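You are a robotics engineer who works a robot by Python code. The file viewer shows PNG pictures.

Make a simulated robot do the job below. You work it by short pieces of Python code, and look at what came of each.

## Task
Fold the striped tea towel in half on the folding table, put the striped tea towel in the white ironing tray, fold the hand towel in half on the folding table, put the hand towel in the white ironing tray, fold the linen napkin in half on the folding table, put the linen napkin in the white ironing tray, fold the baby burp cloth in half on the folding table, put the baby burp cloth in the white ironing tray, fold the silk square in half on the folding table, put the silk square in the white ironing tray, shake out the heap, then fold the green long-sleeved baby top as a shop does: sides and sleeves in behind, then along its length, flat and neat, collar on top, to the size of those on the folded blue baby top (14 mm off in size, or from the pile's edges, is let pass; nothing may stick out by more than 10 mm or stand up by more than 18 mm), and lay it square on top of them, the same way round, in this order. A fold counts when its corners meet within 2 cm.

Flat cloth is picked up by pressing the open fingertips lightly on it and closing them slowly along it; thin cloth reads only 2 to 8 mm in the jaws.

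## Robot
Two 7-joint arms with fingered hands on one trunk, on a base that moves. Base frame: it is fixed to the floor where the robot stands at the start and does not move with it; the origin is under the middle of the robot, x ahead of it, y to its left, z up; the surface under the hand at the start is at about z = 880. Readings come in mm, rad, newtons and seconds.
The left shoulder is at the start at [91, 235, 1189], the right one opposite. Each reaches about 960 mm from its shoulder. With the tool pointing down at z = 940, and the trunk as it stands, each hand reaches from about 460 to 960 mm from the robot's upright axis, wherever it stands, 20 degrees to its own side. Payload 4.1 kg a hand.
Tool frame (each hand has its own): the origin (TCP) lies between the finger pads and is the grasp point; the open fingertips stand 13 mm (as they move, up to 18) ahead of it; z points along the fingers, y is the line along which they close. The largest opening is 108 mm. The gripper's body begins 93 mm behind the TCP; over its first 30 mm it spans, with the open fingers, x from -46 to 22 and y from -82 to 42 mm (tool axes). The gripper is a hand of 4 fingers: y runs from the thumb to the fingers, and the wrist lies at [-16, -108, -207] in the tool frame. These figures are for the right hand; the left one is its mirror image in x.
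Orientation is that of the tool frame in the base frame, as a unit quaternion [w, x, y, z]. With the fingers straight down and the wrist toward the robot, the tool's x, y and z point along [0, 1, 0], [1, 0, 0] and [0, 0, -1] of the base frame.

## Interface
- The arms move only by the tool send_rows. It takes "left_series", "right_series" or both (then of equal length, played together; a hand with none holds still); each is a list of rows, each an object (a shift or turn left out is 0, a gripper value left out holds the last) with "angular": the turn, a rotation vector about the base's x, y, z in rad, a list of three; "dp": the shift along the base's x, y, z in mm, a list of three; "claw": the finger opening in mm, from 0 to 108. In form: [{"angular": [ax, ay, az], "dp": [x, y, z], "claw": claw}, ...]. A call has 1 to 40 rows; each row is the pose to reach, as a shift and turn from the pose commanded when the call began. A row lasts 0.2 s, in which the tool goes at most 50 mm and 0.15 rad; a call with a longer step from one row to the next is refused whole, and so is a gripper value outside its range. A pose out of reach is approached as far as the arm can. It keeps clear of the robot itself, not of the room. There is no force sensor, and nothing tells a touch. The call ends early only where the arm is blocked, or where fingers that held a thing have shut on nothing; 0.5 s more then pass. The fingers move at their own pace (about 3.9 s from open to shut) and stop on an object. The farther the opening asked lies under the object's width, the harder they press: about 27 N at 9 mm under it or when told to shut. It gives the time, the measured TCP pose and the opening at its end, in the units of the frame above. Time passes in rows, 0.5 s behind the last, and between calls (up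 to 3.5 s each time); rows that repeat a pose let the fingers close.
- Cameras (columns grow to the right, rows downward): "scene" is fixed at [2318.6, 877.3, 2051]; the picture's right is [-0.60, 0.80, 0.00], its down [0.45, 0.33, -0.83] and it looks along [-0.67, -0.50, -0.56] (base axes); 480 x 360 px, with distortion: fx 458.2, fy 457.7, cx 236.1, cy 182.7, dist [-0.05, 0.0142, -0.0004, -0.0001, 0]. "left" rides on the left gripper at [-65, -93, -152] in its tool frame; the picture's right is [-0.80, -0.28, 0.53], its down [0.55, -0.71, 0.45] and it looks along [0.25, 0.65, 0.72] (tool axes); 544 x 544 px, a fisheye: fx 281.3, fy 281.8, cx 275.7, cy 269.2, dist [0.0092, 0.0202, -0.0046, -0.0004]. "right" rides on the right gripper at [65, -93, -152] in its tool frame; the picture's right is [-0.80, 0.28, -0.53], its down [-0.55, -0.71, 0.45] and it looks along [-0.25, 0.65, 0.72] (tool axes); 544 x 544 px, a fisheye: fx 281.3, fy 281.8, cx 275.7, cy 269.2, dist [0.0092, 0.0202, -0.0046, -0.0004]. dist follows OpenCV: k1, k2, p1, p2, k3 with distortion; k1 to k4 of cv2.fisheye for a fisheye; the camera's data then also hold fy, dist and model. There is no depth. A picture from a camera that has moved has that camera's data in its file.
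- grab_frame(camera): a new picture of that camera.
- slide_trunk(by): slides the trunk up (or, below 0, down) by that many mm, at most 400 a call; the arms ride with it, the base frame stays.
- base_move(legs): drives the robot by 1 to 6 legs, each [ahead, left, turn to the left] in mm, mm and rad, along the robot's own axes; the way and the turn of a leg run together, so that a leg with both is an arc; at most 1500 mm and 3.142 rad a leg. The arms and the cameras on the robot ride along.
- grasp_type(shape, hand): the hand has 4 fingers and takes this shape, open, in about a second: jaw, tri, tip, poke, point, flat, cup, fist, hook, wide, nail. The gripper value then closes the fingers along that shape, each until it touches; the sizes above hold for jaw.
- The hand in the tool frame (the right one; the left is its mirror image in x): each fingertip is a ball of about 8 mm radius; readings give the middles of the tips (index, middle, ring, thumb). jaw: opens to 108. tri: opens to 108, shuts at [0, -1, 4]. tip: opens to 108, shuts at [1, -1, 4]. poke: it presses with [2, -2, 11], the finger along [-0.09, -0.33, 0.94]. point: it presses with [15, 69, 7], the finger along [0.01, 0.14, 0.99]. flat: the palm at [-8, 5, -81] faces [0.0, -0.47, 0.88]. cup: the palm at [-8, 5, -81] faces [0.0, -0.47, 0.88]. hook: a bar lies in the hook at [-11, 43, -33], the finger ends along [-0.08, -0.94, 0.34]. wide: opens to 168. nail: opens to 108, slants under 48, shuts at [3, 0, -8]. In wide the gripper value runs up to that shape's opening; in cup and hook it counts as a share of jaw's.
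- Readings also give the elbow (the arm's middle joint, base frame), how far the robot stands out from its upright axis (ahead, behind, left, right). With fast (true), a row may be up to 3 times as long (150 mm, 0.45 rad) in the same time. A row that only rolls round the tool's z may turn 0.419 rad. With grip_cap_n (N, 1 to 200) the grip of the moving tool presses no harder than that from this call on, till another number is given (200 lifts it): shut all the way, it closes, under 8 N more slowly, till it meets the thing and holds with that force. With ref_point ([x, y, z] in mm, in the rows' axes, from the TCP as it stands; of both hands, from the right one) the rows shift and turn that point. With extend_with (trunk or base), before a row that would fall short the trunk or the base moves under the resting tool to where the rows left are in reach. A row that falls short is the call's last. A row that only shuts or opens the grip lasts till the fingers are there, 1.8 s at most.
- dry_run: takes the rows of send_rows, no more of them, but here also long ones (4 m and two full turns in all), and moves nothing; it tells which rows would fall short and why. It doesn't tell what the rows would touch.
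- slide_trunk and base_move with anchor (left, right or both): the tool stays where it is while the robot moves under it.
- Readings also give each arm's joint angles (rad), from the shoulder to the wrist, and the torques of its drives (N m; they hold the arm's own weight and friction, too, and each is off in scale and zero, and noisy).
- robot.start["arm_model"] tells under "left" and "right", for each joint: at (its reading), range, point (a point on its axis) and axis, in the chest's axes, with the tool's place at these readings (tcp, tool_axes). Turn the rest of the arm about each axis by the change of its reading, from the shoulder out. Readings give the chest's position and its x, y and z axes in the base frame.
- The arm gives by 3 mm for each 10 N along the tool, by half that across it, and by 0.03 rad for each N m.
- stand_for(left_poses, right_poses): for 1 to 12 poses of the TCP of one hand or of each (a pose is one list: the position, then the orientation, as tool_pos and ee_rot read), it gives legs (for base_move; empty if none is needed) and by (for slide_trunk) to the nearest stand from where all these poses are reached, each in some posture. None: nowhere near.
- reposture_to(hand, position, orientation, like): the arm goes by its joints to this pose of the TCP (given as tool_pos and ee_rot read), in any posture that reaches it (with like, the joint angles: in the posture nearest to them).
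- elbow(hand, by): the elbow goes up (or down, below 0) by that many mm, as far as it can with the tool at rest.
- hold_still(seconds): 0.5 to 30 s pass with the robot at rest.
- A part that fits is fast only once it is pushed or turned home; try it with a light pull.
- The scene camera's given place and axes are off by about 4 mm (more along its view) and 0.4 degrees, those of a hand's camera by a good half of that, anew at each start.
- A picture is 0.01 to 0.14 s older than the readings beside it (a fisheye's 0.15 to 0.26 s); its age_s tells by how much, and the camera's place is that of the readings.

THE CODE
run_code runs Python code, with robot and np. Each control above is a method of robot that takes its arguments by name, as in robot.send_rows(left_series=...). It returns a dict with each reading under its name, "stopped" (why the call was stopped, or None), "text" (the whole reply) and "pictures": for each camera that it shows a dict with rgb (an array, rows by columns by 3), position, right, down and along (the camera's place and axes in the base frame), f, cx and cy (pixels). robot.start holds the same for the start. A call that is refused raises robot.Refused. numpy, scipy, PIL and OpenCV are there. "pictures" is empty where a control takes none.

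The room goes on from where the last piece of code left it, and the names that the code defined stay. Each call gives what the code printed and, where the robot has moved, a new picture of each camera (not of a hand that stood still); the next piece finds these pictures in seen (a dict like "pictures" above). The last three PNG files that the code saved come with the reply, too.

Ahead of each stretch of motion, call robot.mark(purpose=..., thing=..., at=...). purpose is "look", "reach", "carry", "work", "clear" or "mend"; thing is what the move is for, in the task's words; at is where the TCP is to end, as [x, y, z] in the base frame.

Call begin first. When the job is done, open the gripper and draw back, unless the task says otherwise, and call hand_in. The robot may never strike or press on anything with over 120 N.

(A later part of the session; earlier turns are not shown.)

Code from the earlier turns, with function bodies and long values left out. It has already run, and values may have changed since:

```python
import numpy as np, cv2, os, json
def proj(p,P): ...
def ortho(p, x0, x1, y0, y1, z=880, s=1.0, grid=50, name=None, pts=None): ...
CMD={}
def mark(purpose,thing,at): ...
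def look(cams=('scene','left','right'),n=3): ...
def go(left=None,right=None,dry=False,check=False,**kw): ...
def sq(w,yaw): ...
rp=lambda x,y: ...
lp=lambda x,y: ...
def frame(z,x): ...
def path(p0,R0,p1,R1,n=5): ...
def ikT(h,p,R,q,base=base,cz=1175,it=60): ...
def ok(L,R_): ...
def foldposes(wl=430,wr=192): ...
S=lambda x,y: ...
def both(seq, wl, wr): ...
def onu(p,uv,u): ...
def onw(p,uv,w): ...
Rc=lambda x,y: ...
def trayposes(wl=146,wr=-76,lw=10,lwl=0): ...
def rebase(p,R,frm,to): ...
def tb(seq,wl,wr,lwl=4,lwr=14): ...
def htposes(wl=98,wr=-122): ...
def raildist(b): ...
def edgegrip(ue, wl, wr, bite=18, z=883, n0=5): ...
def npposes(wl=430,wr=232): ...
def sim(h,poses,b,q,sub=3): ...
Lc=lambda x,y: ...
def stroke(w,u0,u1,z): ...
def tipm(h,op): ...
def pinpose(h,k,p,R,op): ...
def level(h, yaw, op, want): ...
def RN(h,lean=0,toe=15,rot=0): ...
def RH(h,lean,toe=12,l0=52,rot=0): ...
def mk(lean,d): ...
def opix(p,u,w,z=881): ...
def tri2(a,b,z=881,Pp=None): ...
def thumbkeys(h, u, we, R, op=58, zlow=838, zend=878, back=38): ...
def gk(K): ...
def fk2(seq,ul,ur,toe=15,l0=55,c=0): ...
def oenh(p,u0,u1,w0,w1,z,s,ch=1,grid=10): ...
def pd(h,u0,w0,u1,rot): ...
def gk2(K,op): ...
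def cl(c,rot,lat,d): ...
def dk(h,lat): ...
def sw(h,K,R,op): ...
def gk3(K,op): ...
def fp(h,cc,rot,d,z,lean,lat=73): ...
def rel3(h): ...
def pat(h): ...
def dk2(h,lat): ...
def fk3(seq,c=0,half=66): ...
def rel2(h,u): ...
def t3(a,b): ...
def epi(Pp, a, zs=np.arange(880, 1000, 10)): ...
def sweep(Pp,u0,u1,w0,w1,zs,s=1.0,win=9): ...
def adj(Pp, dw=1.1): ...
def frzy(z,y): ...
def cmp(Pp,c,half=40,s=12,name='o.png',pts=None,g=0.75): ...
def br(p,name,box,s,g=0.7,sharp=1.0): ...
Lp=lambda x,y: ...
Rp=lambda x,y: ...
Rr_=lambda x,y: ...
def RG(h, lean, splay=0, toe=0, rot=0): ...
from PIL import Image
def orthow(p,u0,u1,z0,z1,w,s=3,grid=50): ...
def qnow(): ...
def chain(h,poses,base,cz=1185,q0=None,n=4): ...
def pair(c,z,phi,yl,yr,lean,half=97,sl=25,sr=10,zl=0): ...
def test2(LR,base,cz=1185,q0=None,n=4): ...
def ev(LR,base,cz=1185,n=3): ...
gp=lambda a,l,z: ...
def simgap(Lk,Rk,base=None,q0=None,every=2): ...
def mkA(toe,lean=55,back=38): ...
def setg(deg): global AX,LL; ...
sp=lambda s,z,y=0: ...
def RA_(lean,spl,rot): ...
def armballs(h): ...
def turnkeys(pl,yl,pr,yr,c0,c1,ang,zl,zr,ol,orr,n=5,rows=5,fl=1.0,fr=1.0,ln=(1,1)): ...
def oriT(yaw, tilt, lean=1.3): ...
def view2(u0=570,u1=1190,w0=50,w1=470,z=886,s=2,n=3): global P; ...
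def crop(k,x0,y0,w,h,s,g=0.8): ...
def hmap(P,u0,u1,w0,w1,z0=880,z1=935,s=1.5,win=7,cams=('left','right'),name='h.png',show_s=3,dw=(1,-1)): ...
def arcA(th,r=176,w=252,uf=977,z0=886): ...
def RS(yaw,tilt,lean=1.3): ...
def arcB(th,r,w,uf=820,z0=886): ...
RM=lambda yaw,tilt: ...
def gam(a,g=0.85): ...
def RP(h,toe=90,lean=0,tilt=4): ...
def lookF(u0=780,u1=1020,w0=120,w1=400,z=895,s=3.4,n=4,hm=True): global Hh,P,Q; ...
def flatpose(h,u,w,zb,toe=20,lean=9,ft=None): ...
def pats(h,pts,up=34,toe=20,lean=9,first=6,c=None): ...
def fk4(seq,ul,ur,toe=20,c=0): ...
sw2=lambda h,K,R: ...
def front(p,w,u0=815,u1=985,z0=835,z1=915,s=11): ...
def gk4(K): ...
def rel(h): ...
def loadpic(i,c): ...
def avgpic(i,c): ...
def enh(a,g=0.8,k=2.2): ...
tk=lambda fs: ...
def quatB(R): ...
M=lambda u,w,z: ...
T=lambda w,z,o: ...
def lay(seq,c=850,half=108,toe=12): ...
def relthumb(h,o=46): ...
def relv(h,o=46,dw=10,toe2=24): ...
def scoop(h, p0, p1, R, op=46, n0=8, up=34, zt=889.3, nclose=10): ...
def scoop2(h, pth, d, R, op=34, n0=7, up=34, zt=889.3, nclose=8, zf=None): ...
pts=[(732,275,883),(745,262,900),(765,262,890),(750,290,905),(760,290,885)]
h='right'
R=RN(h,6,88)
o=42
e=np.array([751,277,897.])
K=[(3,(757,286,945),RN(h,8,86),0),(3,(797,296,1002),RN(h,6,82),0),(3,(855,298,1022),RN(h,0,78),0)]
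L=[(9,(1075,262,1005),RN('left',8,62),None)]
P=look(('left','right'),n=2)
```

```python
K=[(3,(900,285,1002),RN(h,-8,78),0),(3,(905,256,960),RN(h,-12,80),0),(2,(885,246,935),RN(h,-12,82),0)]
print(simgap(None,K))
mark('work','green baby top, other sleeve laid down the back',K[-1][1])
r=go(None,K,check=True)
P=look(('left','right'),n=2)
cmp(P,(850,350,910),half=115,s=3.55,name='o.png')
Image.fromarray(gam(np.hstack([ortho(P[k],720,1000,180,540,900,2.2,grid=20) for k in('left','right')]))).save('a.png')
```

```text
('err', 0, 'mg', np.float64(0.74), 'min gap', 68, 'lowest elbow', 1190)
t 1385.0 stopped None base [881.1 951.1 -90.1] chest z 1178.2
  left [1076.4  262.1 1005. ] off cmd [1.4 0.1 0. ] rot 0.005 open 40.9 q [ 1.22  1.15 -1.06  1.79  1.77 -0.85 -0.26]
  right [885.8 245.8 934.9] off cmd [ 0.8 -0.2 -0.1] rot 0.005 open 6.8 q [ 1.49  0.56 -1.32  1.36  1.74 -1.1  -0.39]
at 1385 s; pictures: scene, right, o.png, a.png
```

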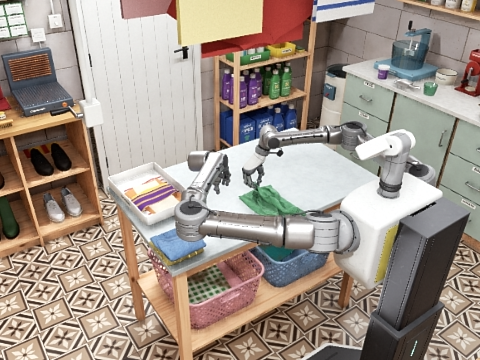

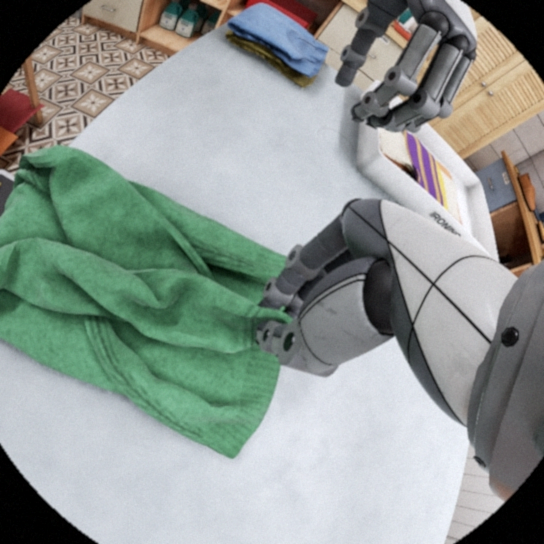

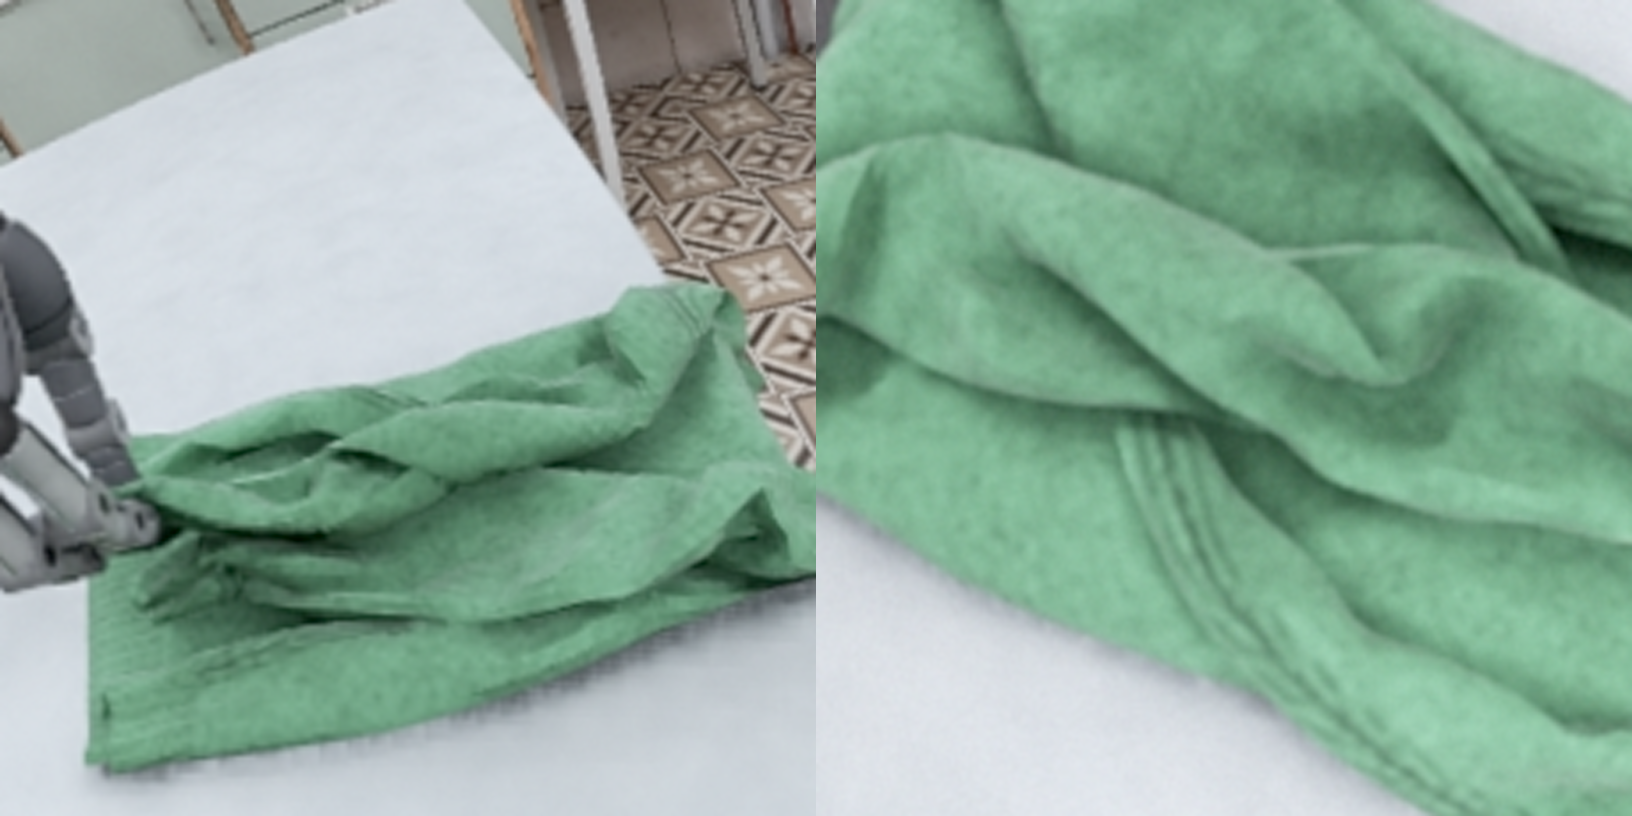

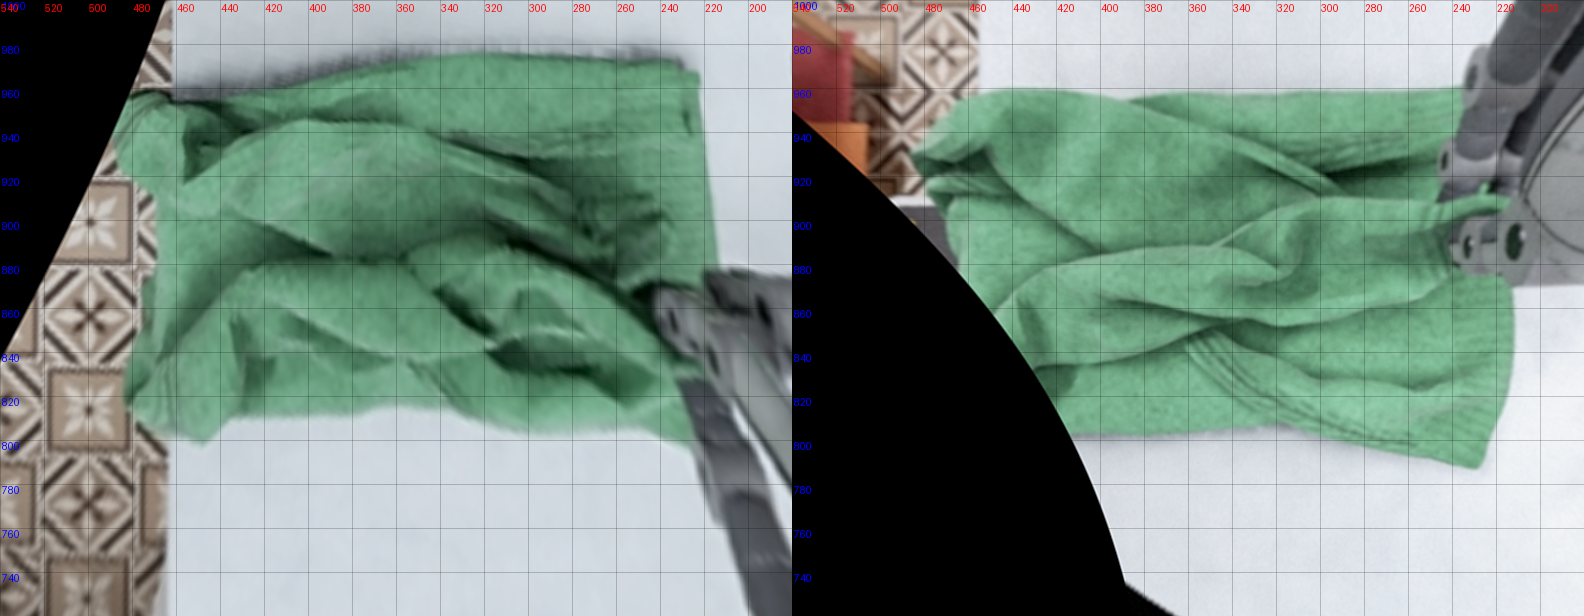

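```python
P=look(('left','right'),n=6)
Image.fromarray(enh(crop('right',0,200,300,190,5.3,g=1),0.9,1.8)).save('o.png')
uv=proj(P['left'],np.array([[865,340,905.]]))[0]; print(uv)
Image.fromarray(enh(crop('left',int(uv[0]-110),int(uv[1]-55),220,110,7.2,g=1),0.9,1.8)).save('a.png')
Hh,Q=hmap(P,780,980,220,440,z0=880,z1=945,show_s=4.5)
```

```text
[406.19679224 192.9074981 ]
at 1385 s; pictures: o.png, a.png, h.png
```

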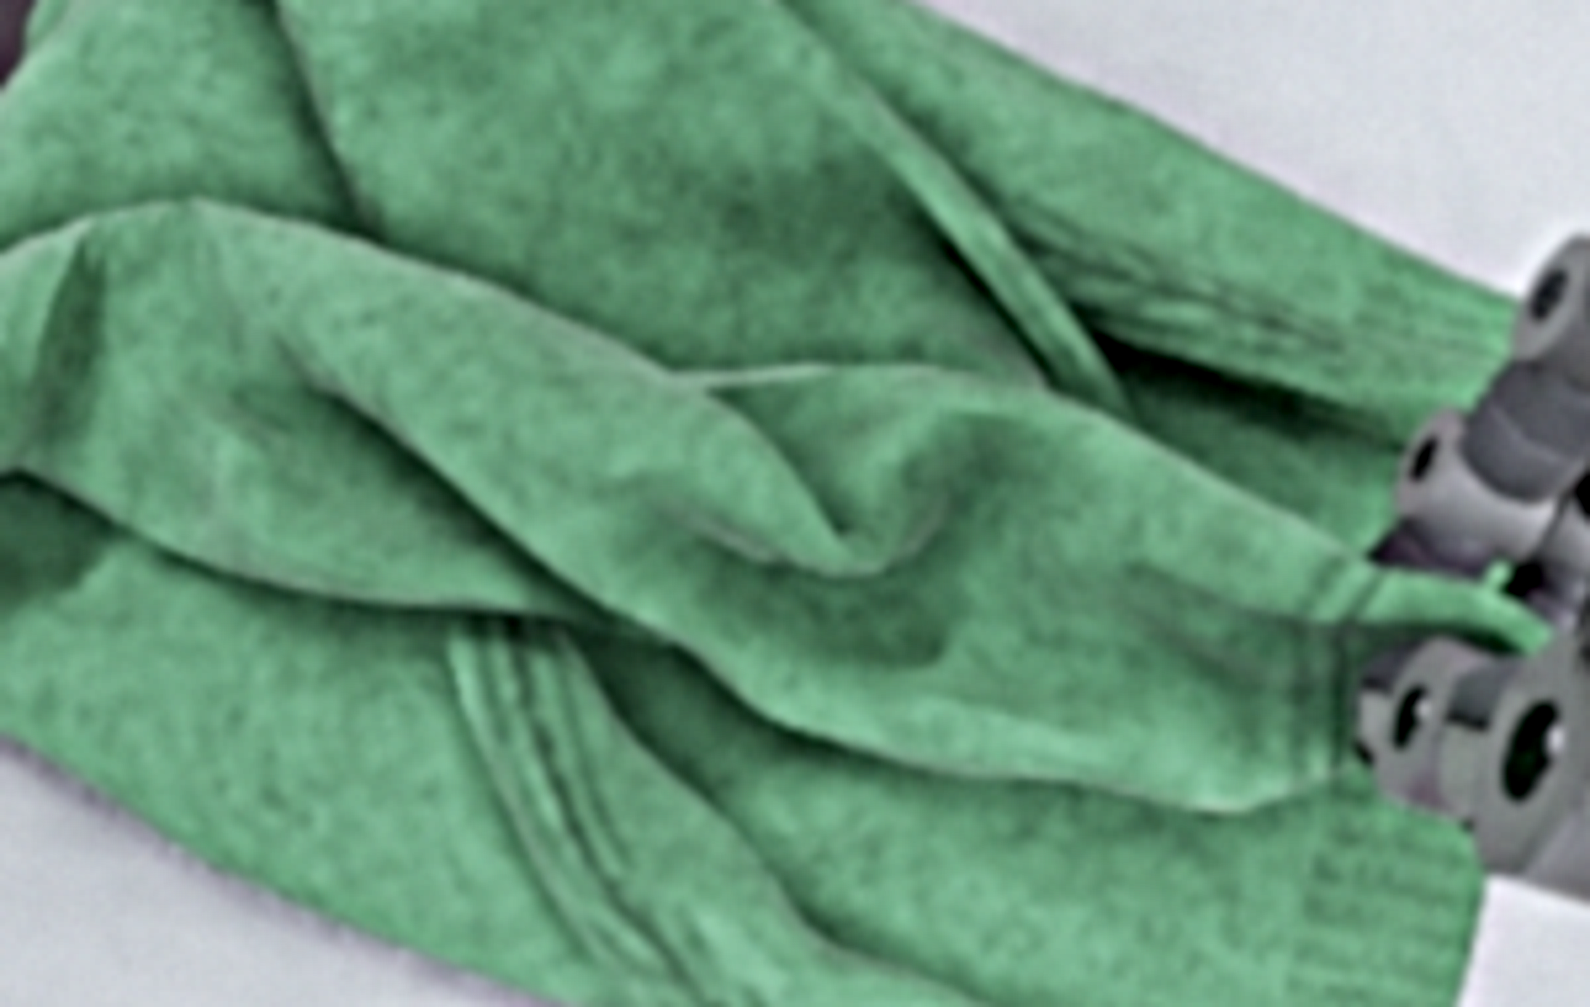

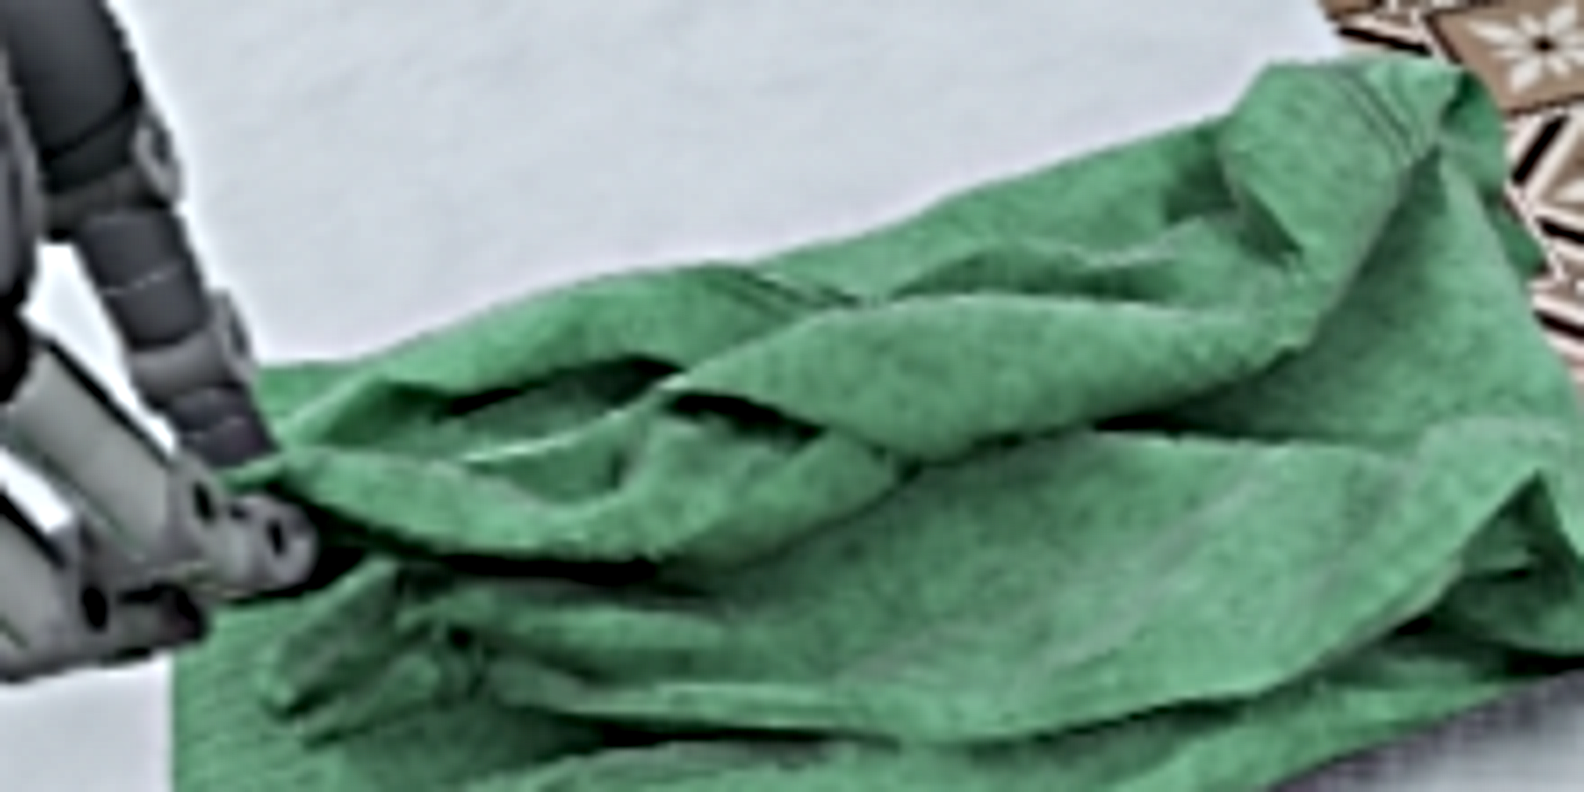

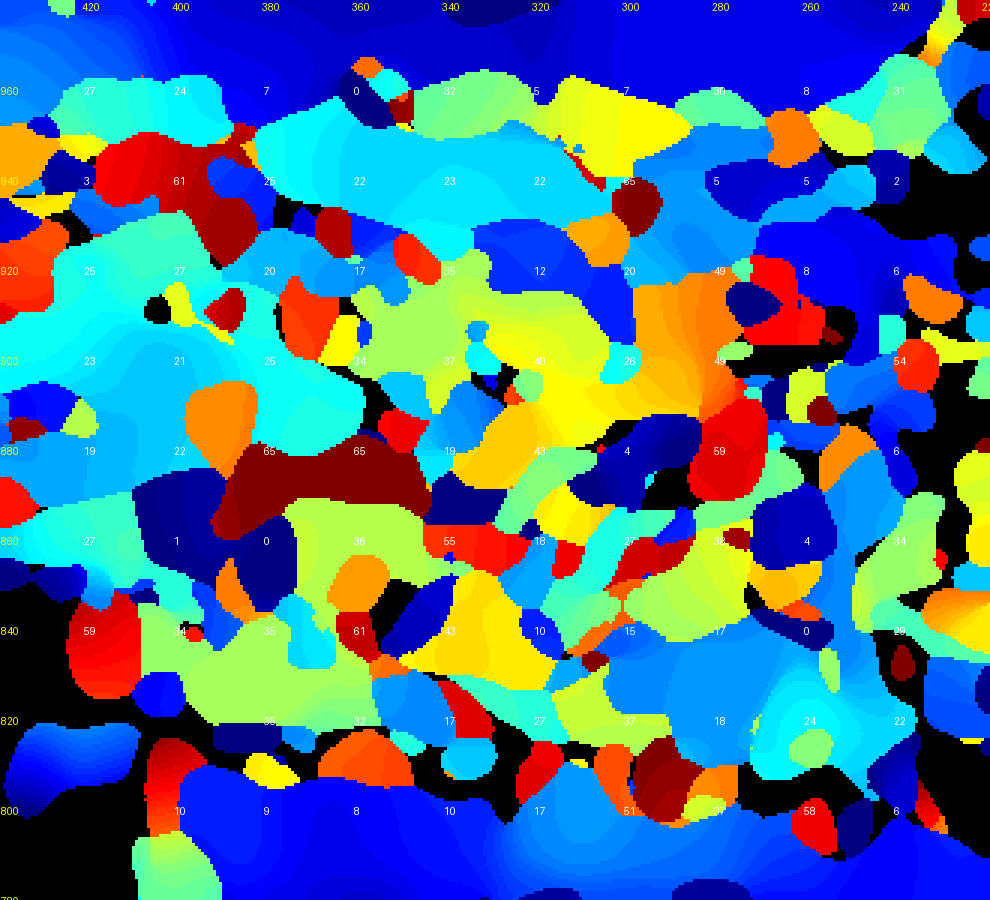

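```python
h='right'
K=[(3,(888,252,995),RN(h,-6,84),0),(3,(895,305,1048),RN(h,0,88),0),(3,(925,362,1050),RN(h,6,90),0)]
print(simgap(None,K))
mark('mend','green baby top, other sleeve',K[-1][1])
r=go(None,K,check=True)
P=look(('left','right'),n=3)
cmp(P,(870,380,960),half=125,s=3.3,name='o.png')
Image.fromarray(gam(np.hstack([ortho(P[k],720,1000,180,540,895,2.2,grid=20) for k in('left','right')]))).save('a.png')
```

```text
('err', 0, 'mg', np.float64(0.66), 'min gap', 87, 'lowest elbow', 1191)
t 1387.3 stopped None base [881.1 951.1 -90.1] chest z 1178.9
  left [1076.   262.1 1005. ] off cmd [1.  0.1 0. ] rot 0.005 open 40.9 q [ 1.21  1.15 -1.06  1.79  1.77 -0.85 -0.26]
  right [ 926.1  362.4 1049.9] off cmd [ 1.1  0.4 -0.1] rot 0.004 open 6.8 q [ 1.48  0.8  -1.15  1.87  1.83 -0.92 -0.25]
at 1387 s; pictures: scene, right, o.png, a.png
```

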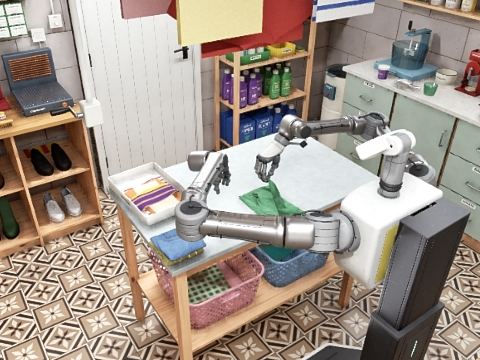

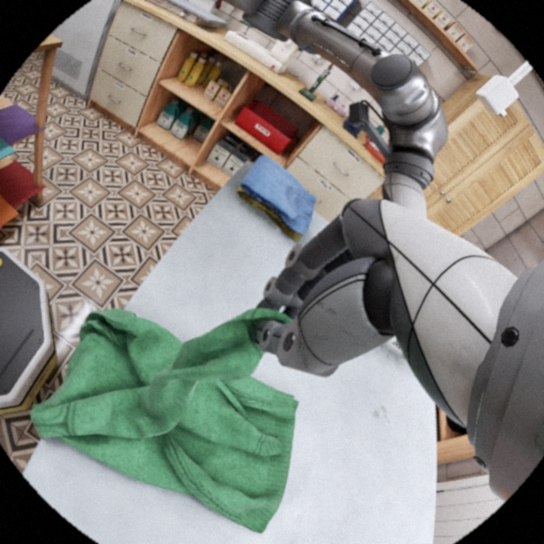

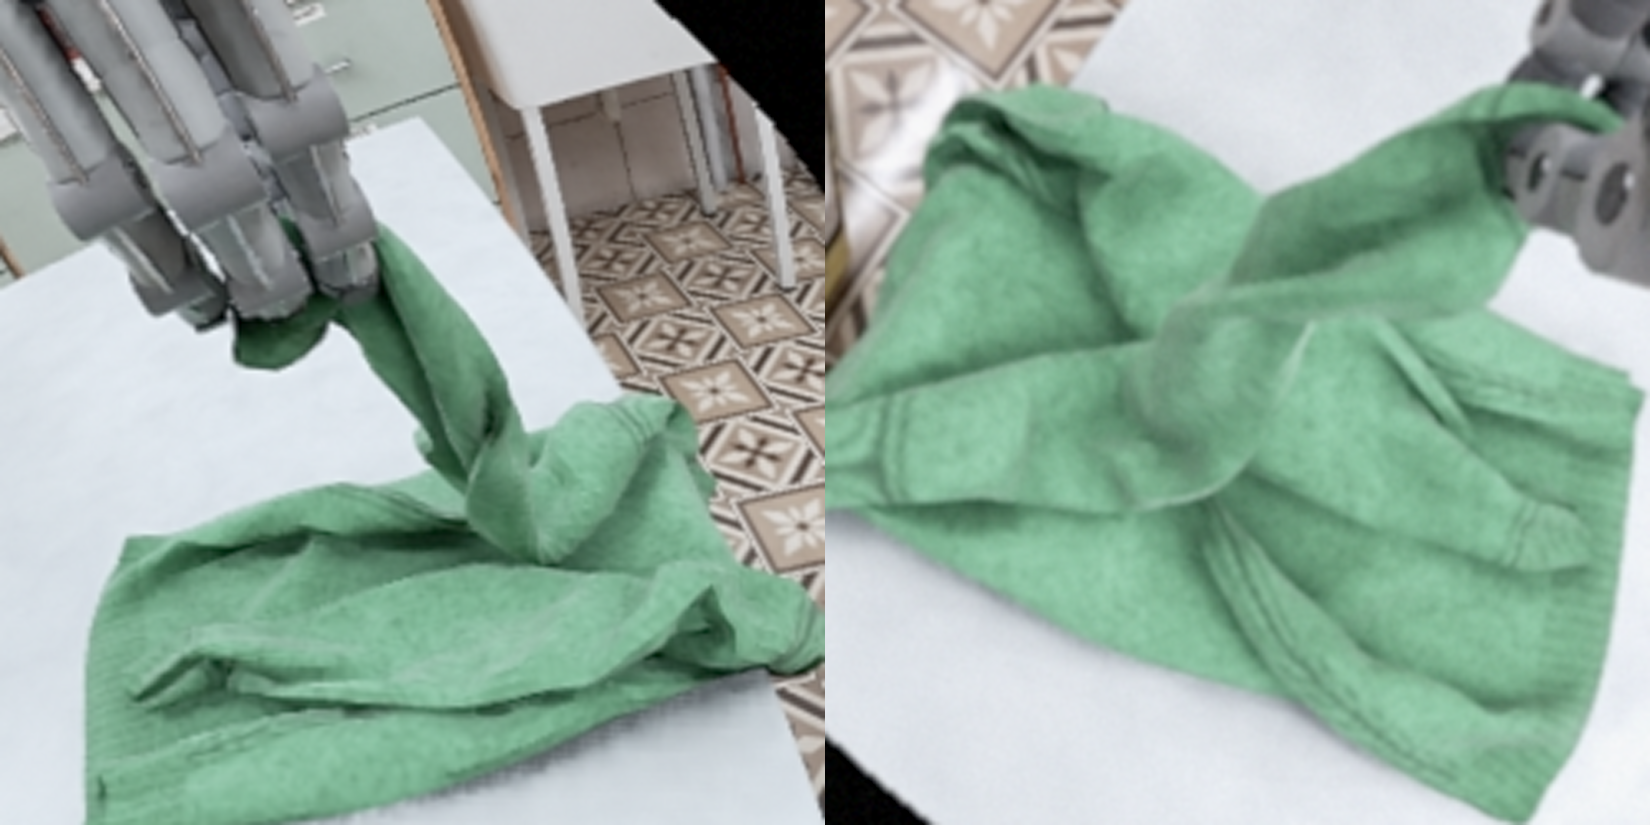

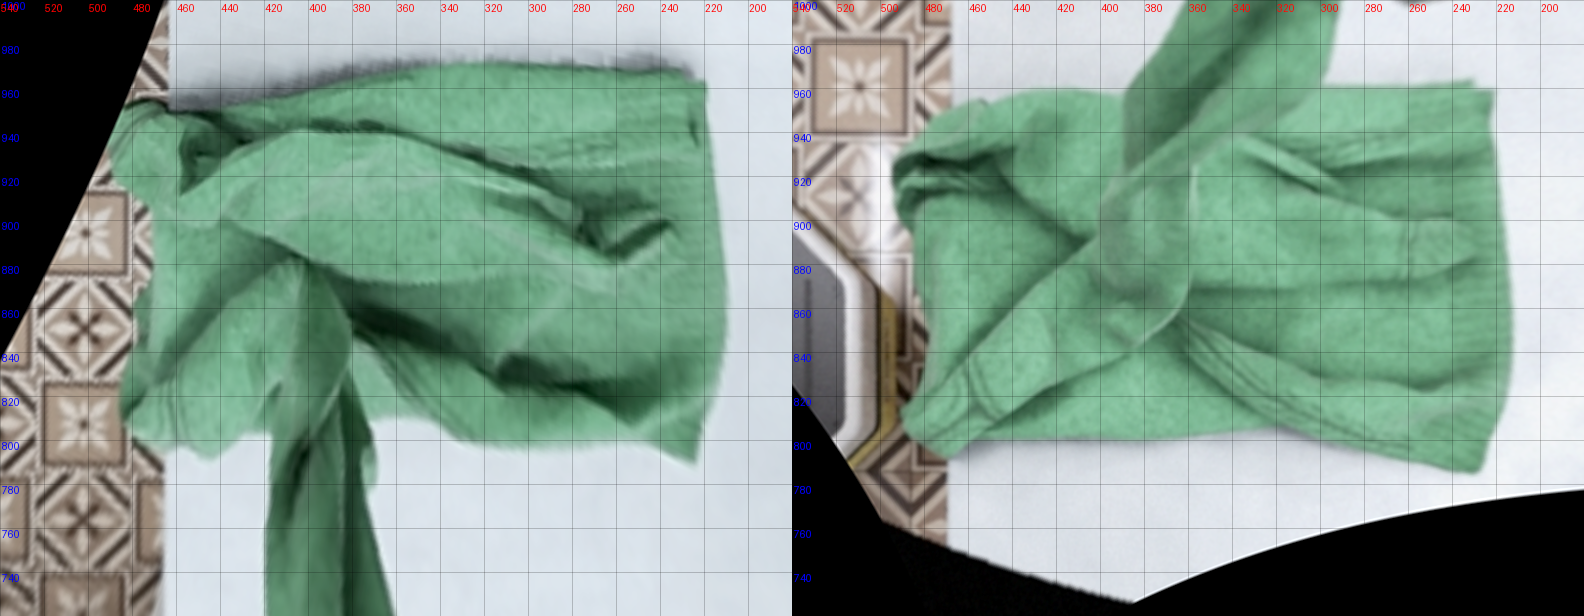

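```python
P=look(('left','right','scene'),n=8)
Image.fromarray(enh(crop('right',70,295,210,160,7,g=1),0.9,2.0)).save('o.png')
uv=proj(P['left'],np.array([[890,380,975.]]))[0]; print(uv)
Image.fromarray(enh(crop('left',int(uv[0]-55),int(uv[1]-62),110,124,9,g=1),0.75,2.0)).save('a.png')
uv=proj(P['scene'],np.array([[890,380,975.]]))[0]
Image.fromarray(enh(crop('scene',int(uv[0]-35),int(uv[1]-30),70,60,14,g=1),0.9,1.6)).save('b.png')
```

```text
[426.60562039 148.94161514]
at 1387 s; pictures: o.png, a.png, b.png
```

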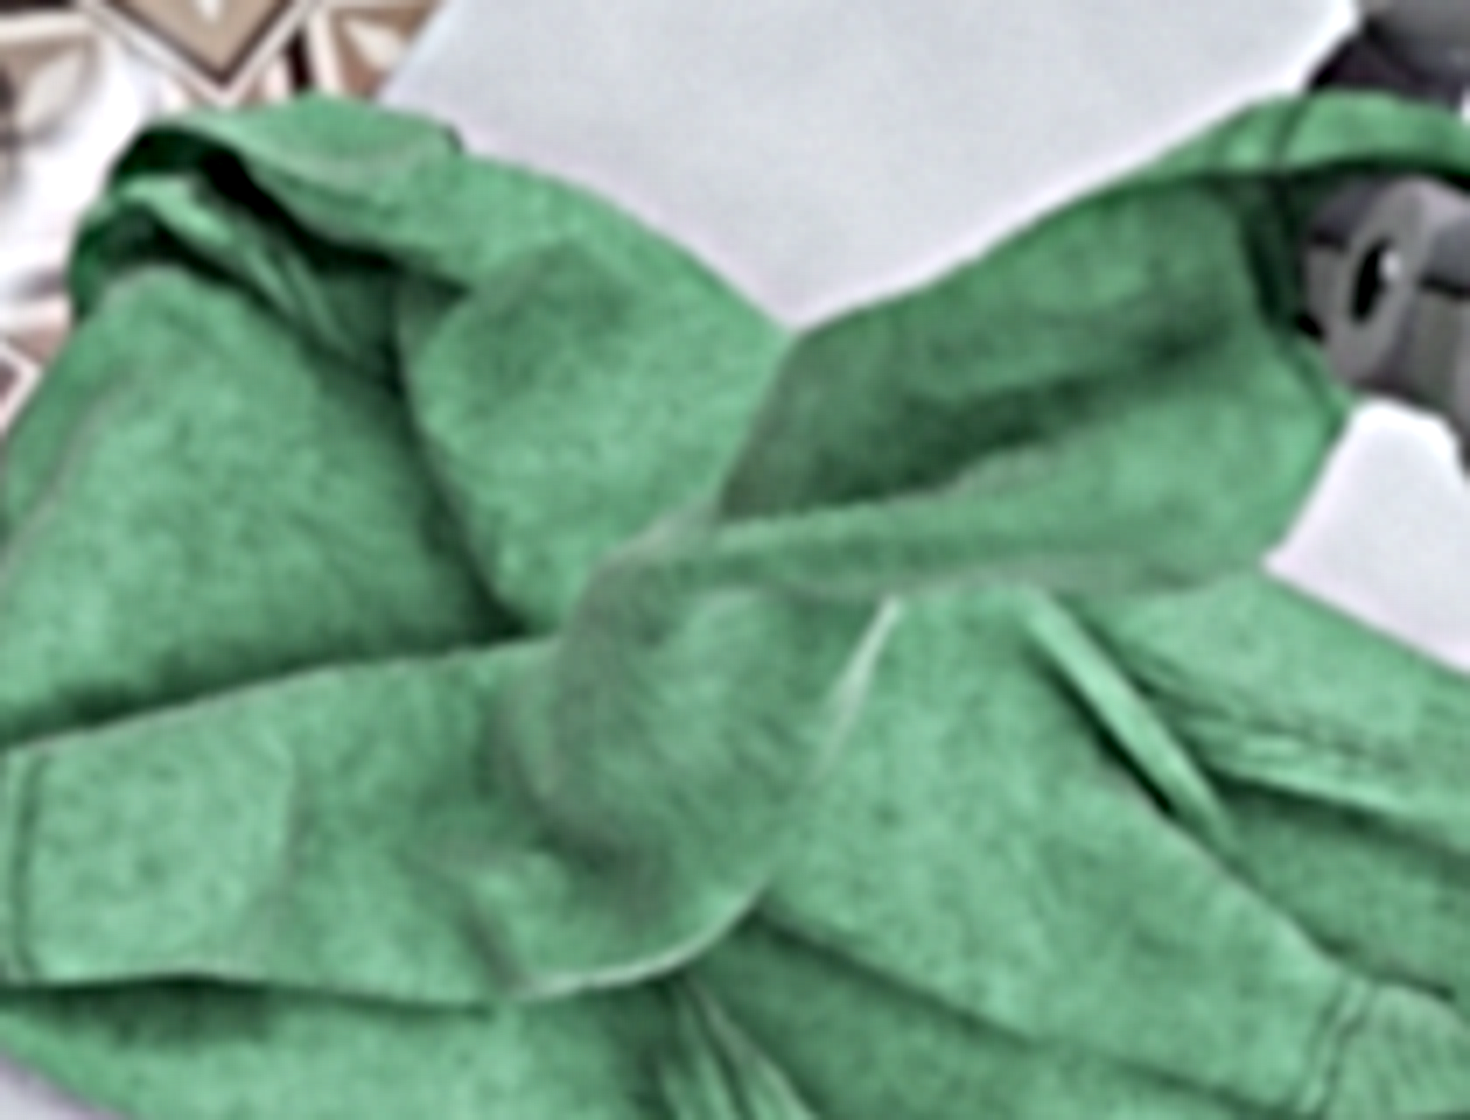

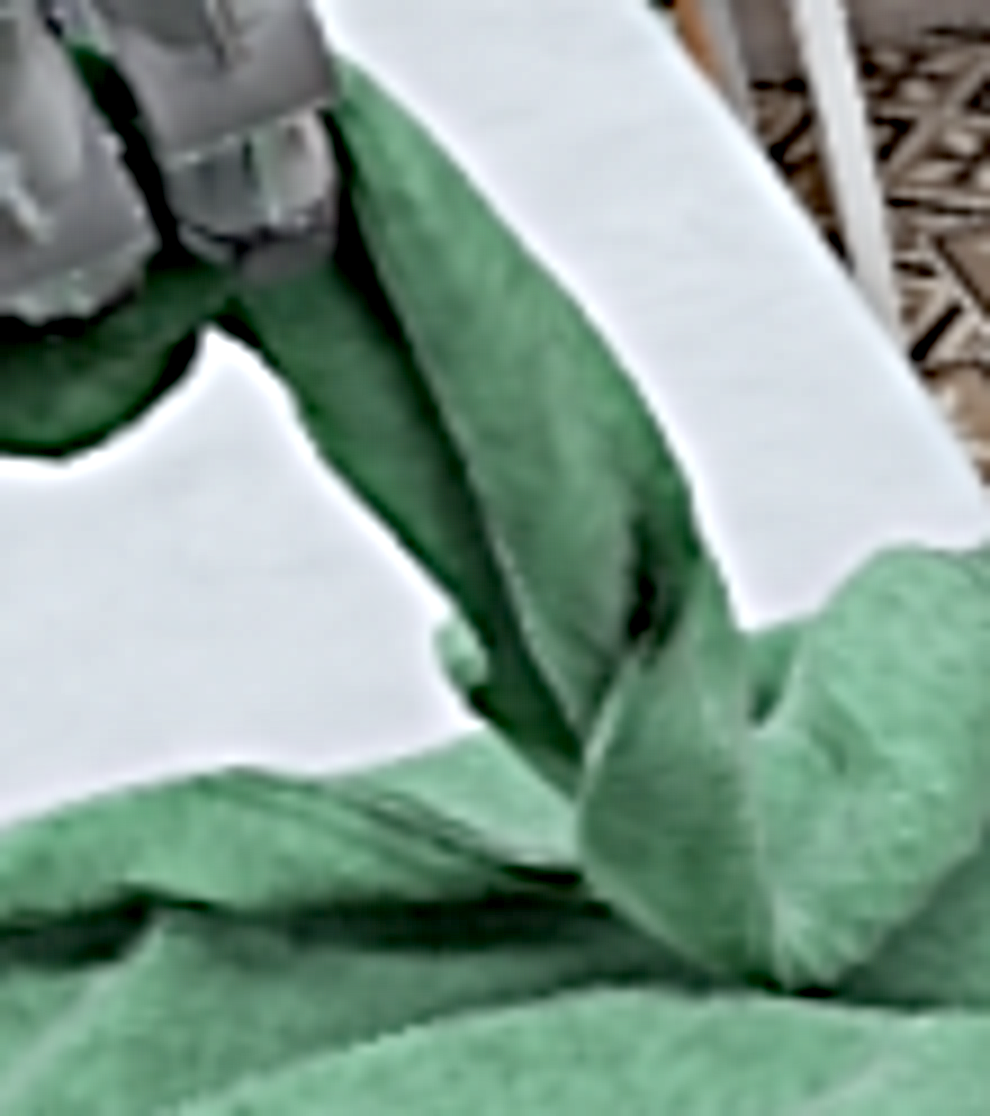

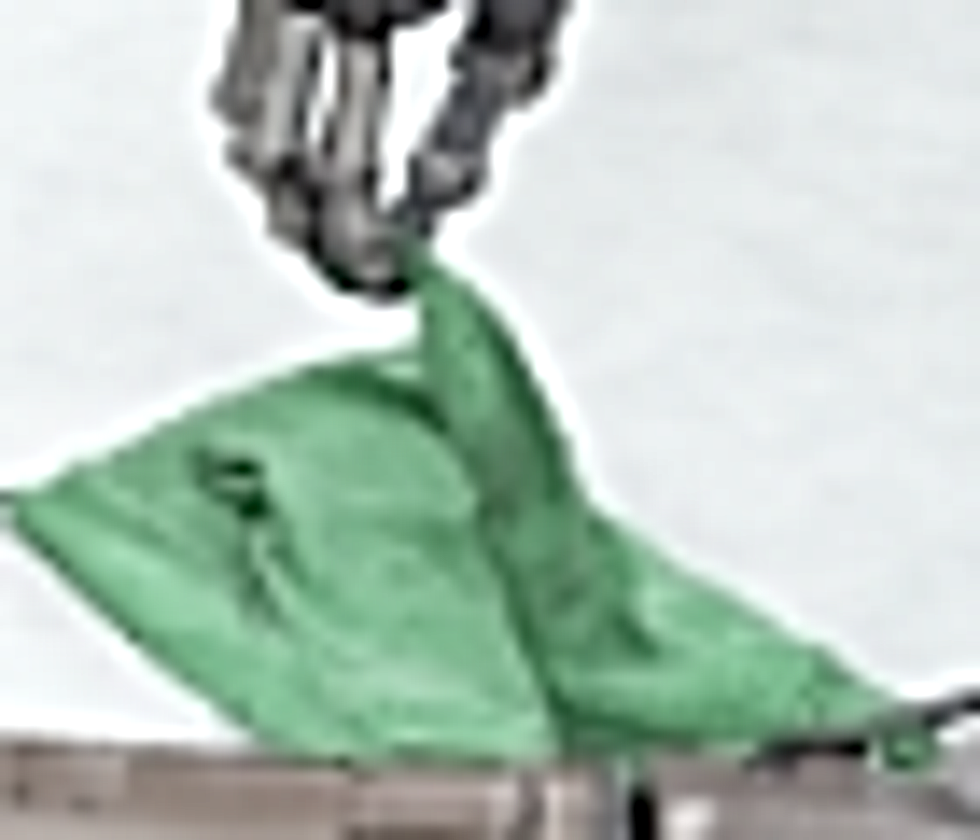

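```python
h='right'
K=[(3,(858,322,1040),RN(h,6,82),0),(3,(780,302,988),RN(h,6,70),0),(3,(726,300,925),RN(h,0,62),0),(3,(742,290,897),RN(h,-18,62),0)]
L=[(10,(1030,275,1005),RN('left',3,62),None)]
print(simgap(L,K))
mark('mend','green baby top, other sleeve',K[-1][1])
r=go(L,K,check=True)
P=look(('left','right'),n=3)
cmp(P,(790,350,900),half=115,s=3.55,name='o.png')
Image.fromarray(gam(np.hstack([ortho(P[k],680,1000,180,540,892,2.2,grid=20) for k in('left','right')]))).save('a.png')
```

```text
('err', 0, 'mg', np.float64(0.62), 'min gap', 108, 'lowest elbow', 1183)
t 1390.3 stopped None base [881.1 951.1 -90.1] chest z 1178.7
  left [1030.8  274.7 1004.8] off cmd [ 0.8 -0.3 -0.2] rot 0.006 open 40.9 q [ 1.29  1.08 -1.13  1.84  1.64 -0.89 -0.07]
  right [742.2 290.3 897.7] off cmd [0.2 0.3 0.7] rot 0.007 open 4.9 q [ 1.38  0.88 -1.4   1.73  1.53 -1.05  0.03]
at 1390 s; pictures: scene, right, left, o.png, a.png
```

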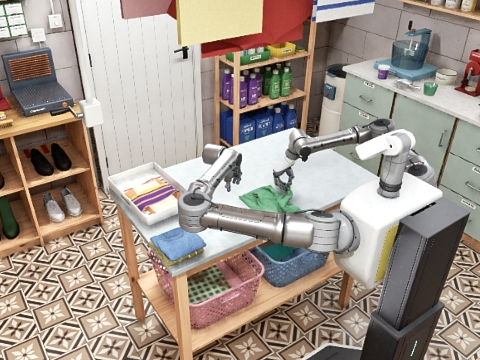

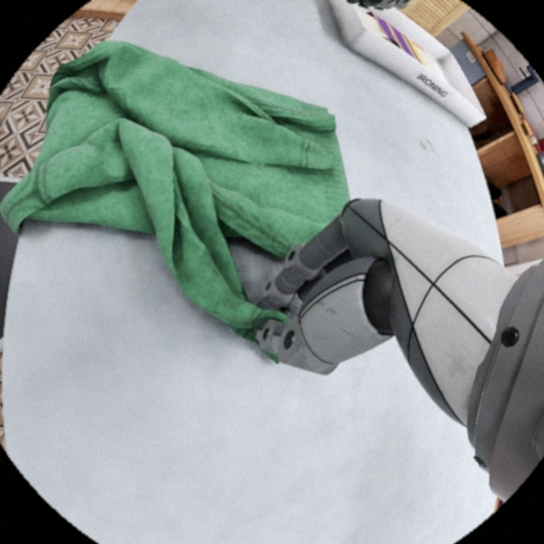

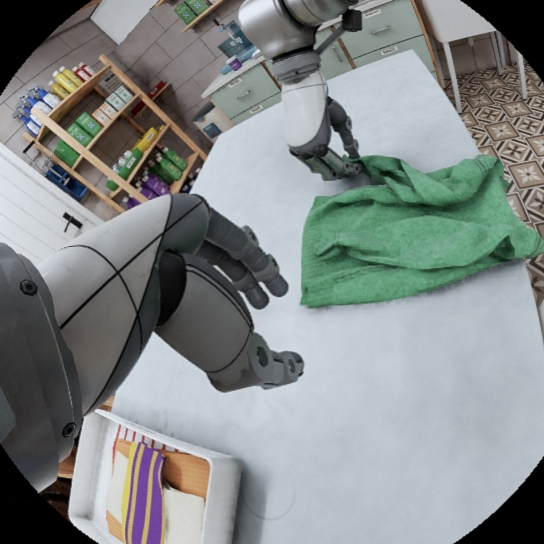

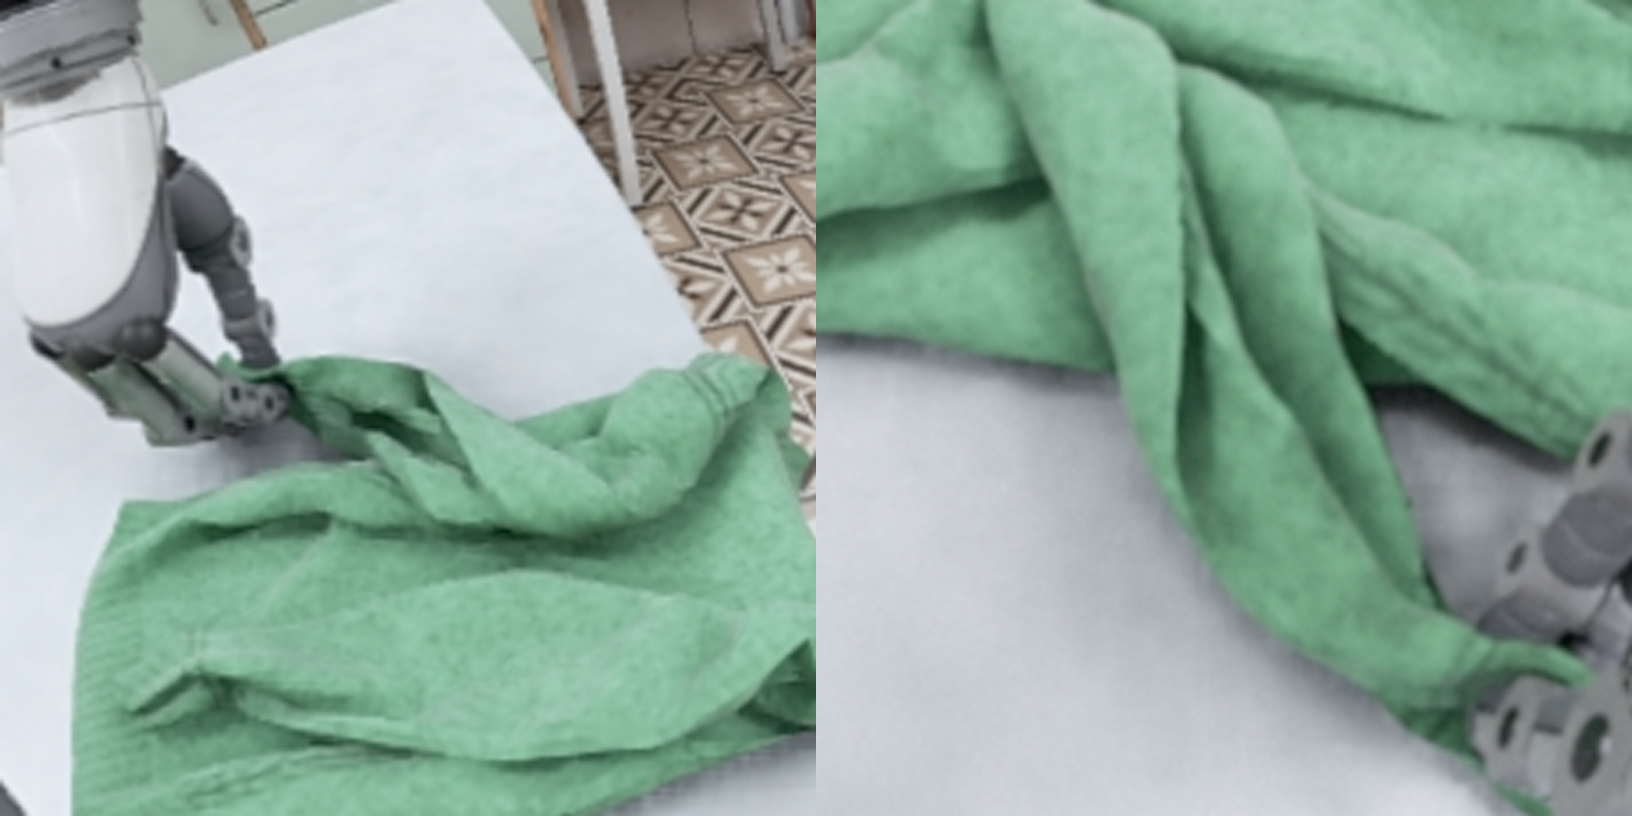

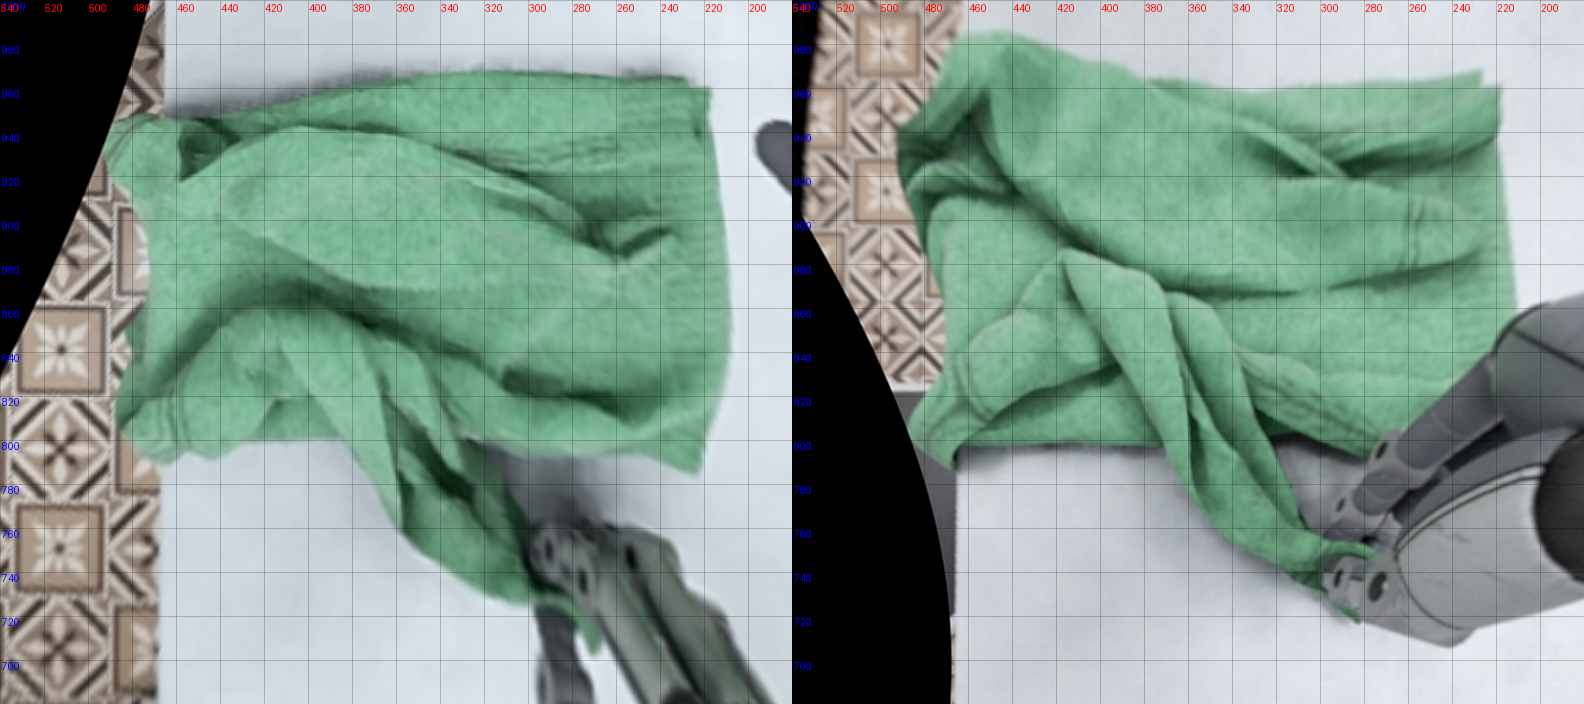

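```python
h='right'; p,R0=CMD[h]; m=p+R0@tipm(h,5)[1]; o=42
q=pinpose(h,1,m+[8,-4,2],R0,o)
mark('clear','green baby top',(775,255,960))
K=[(7,q,R0,o),(1,None,None,o),(3,q+[0,-4,36],RN(h,-10,66),o),(4,(772,250,962),RN(h,12,80),40)]
r=go(None,K,check=True)
P=look(('left','right'),n=5)
Image.fromarray(enh(crop('right',10,170,270,240,5,g=1),0.9,1.6)).save('o.png')
Image.fromarray(gam(np.hstack([ortho(P[k],690,900,200,440,895,3.3,grid=20) for k in('left','right')]))).save('a.png')
uv=proj(P['left'],np.array([[790,320,895.]]))[0]
Image.fromarray(enh(crop('left',int(uv[0]-75),int(uv[1]-45),150,90,10,g=1),0.8,1.8)).save('b.png')
```

```text
t 1394.4 stopped None base [881.1 951.1 -90.1] chest z 1179.9
  left [1030.1  275.  1005.1] off cmd [ 0.1 -0.   0.1] rot 0.006 open 40.9 q [ 1.29  1.08 -1.13  1.85  1.64 -0.89 -0.07]
  right [772.1 250.2 961.9] off cmd [ 0.1  0.2 -0.1] rot 0.001 open 39.6 q [ 1.22  0.92 -1.06  1.57  1.97 -0.92 -0.69]
at 1394 s; pictures: scene, right, o.png, a.png, b.png
```

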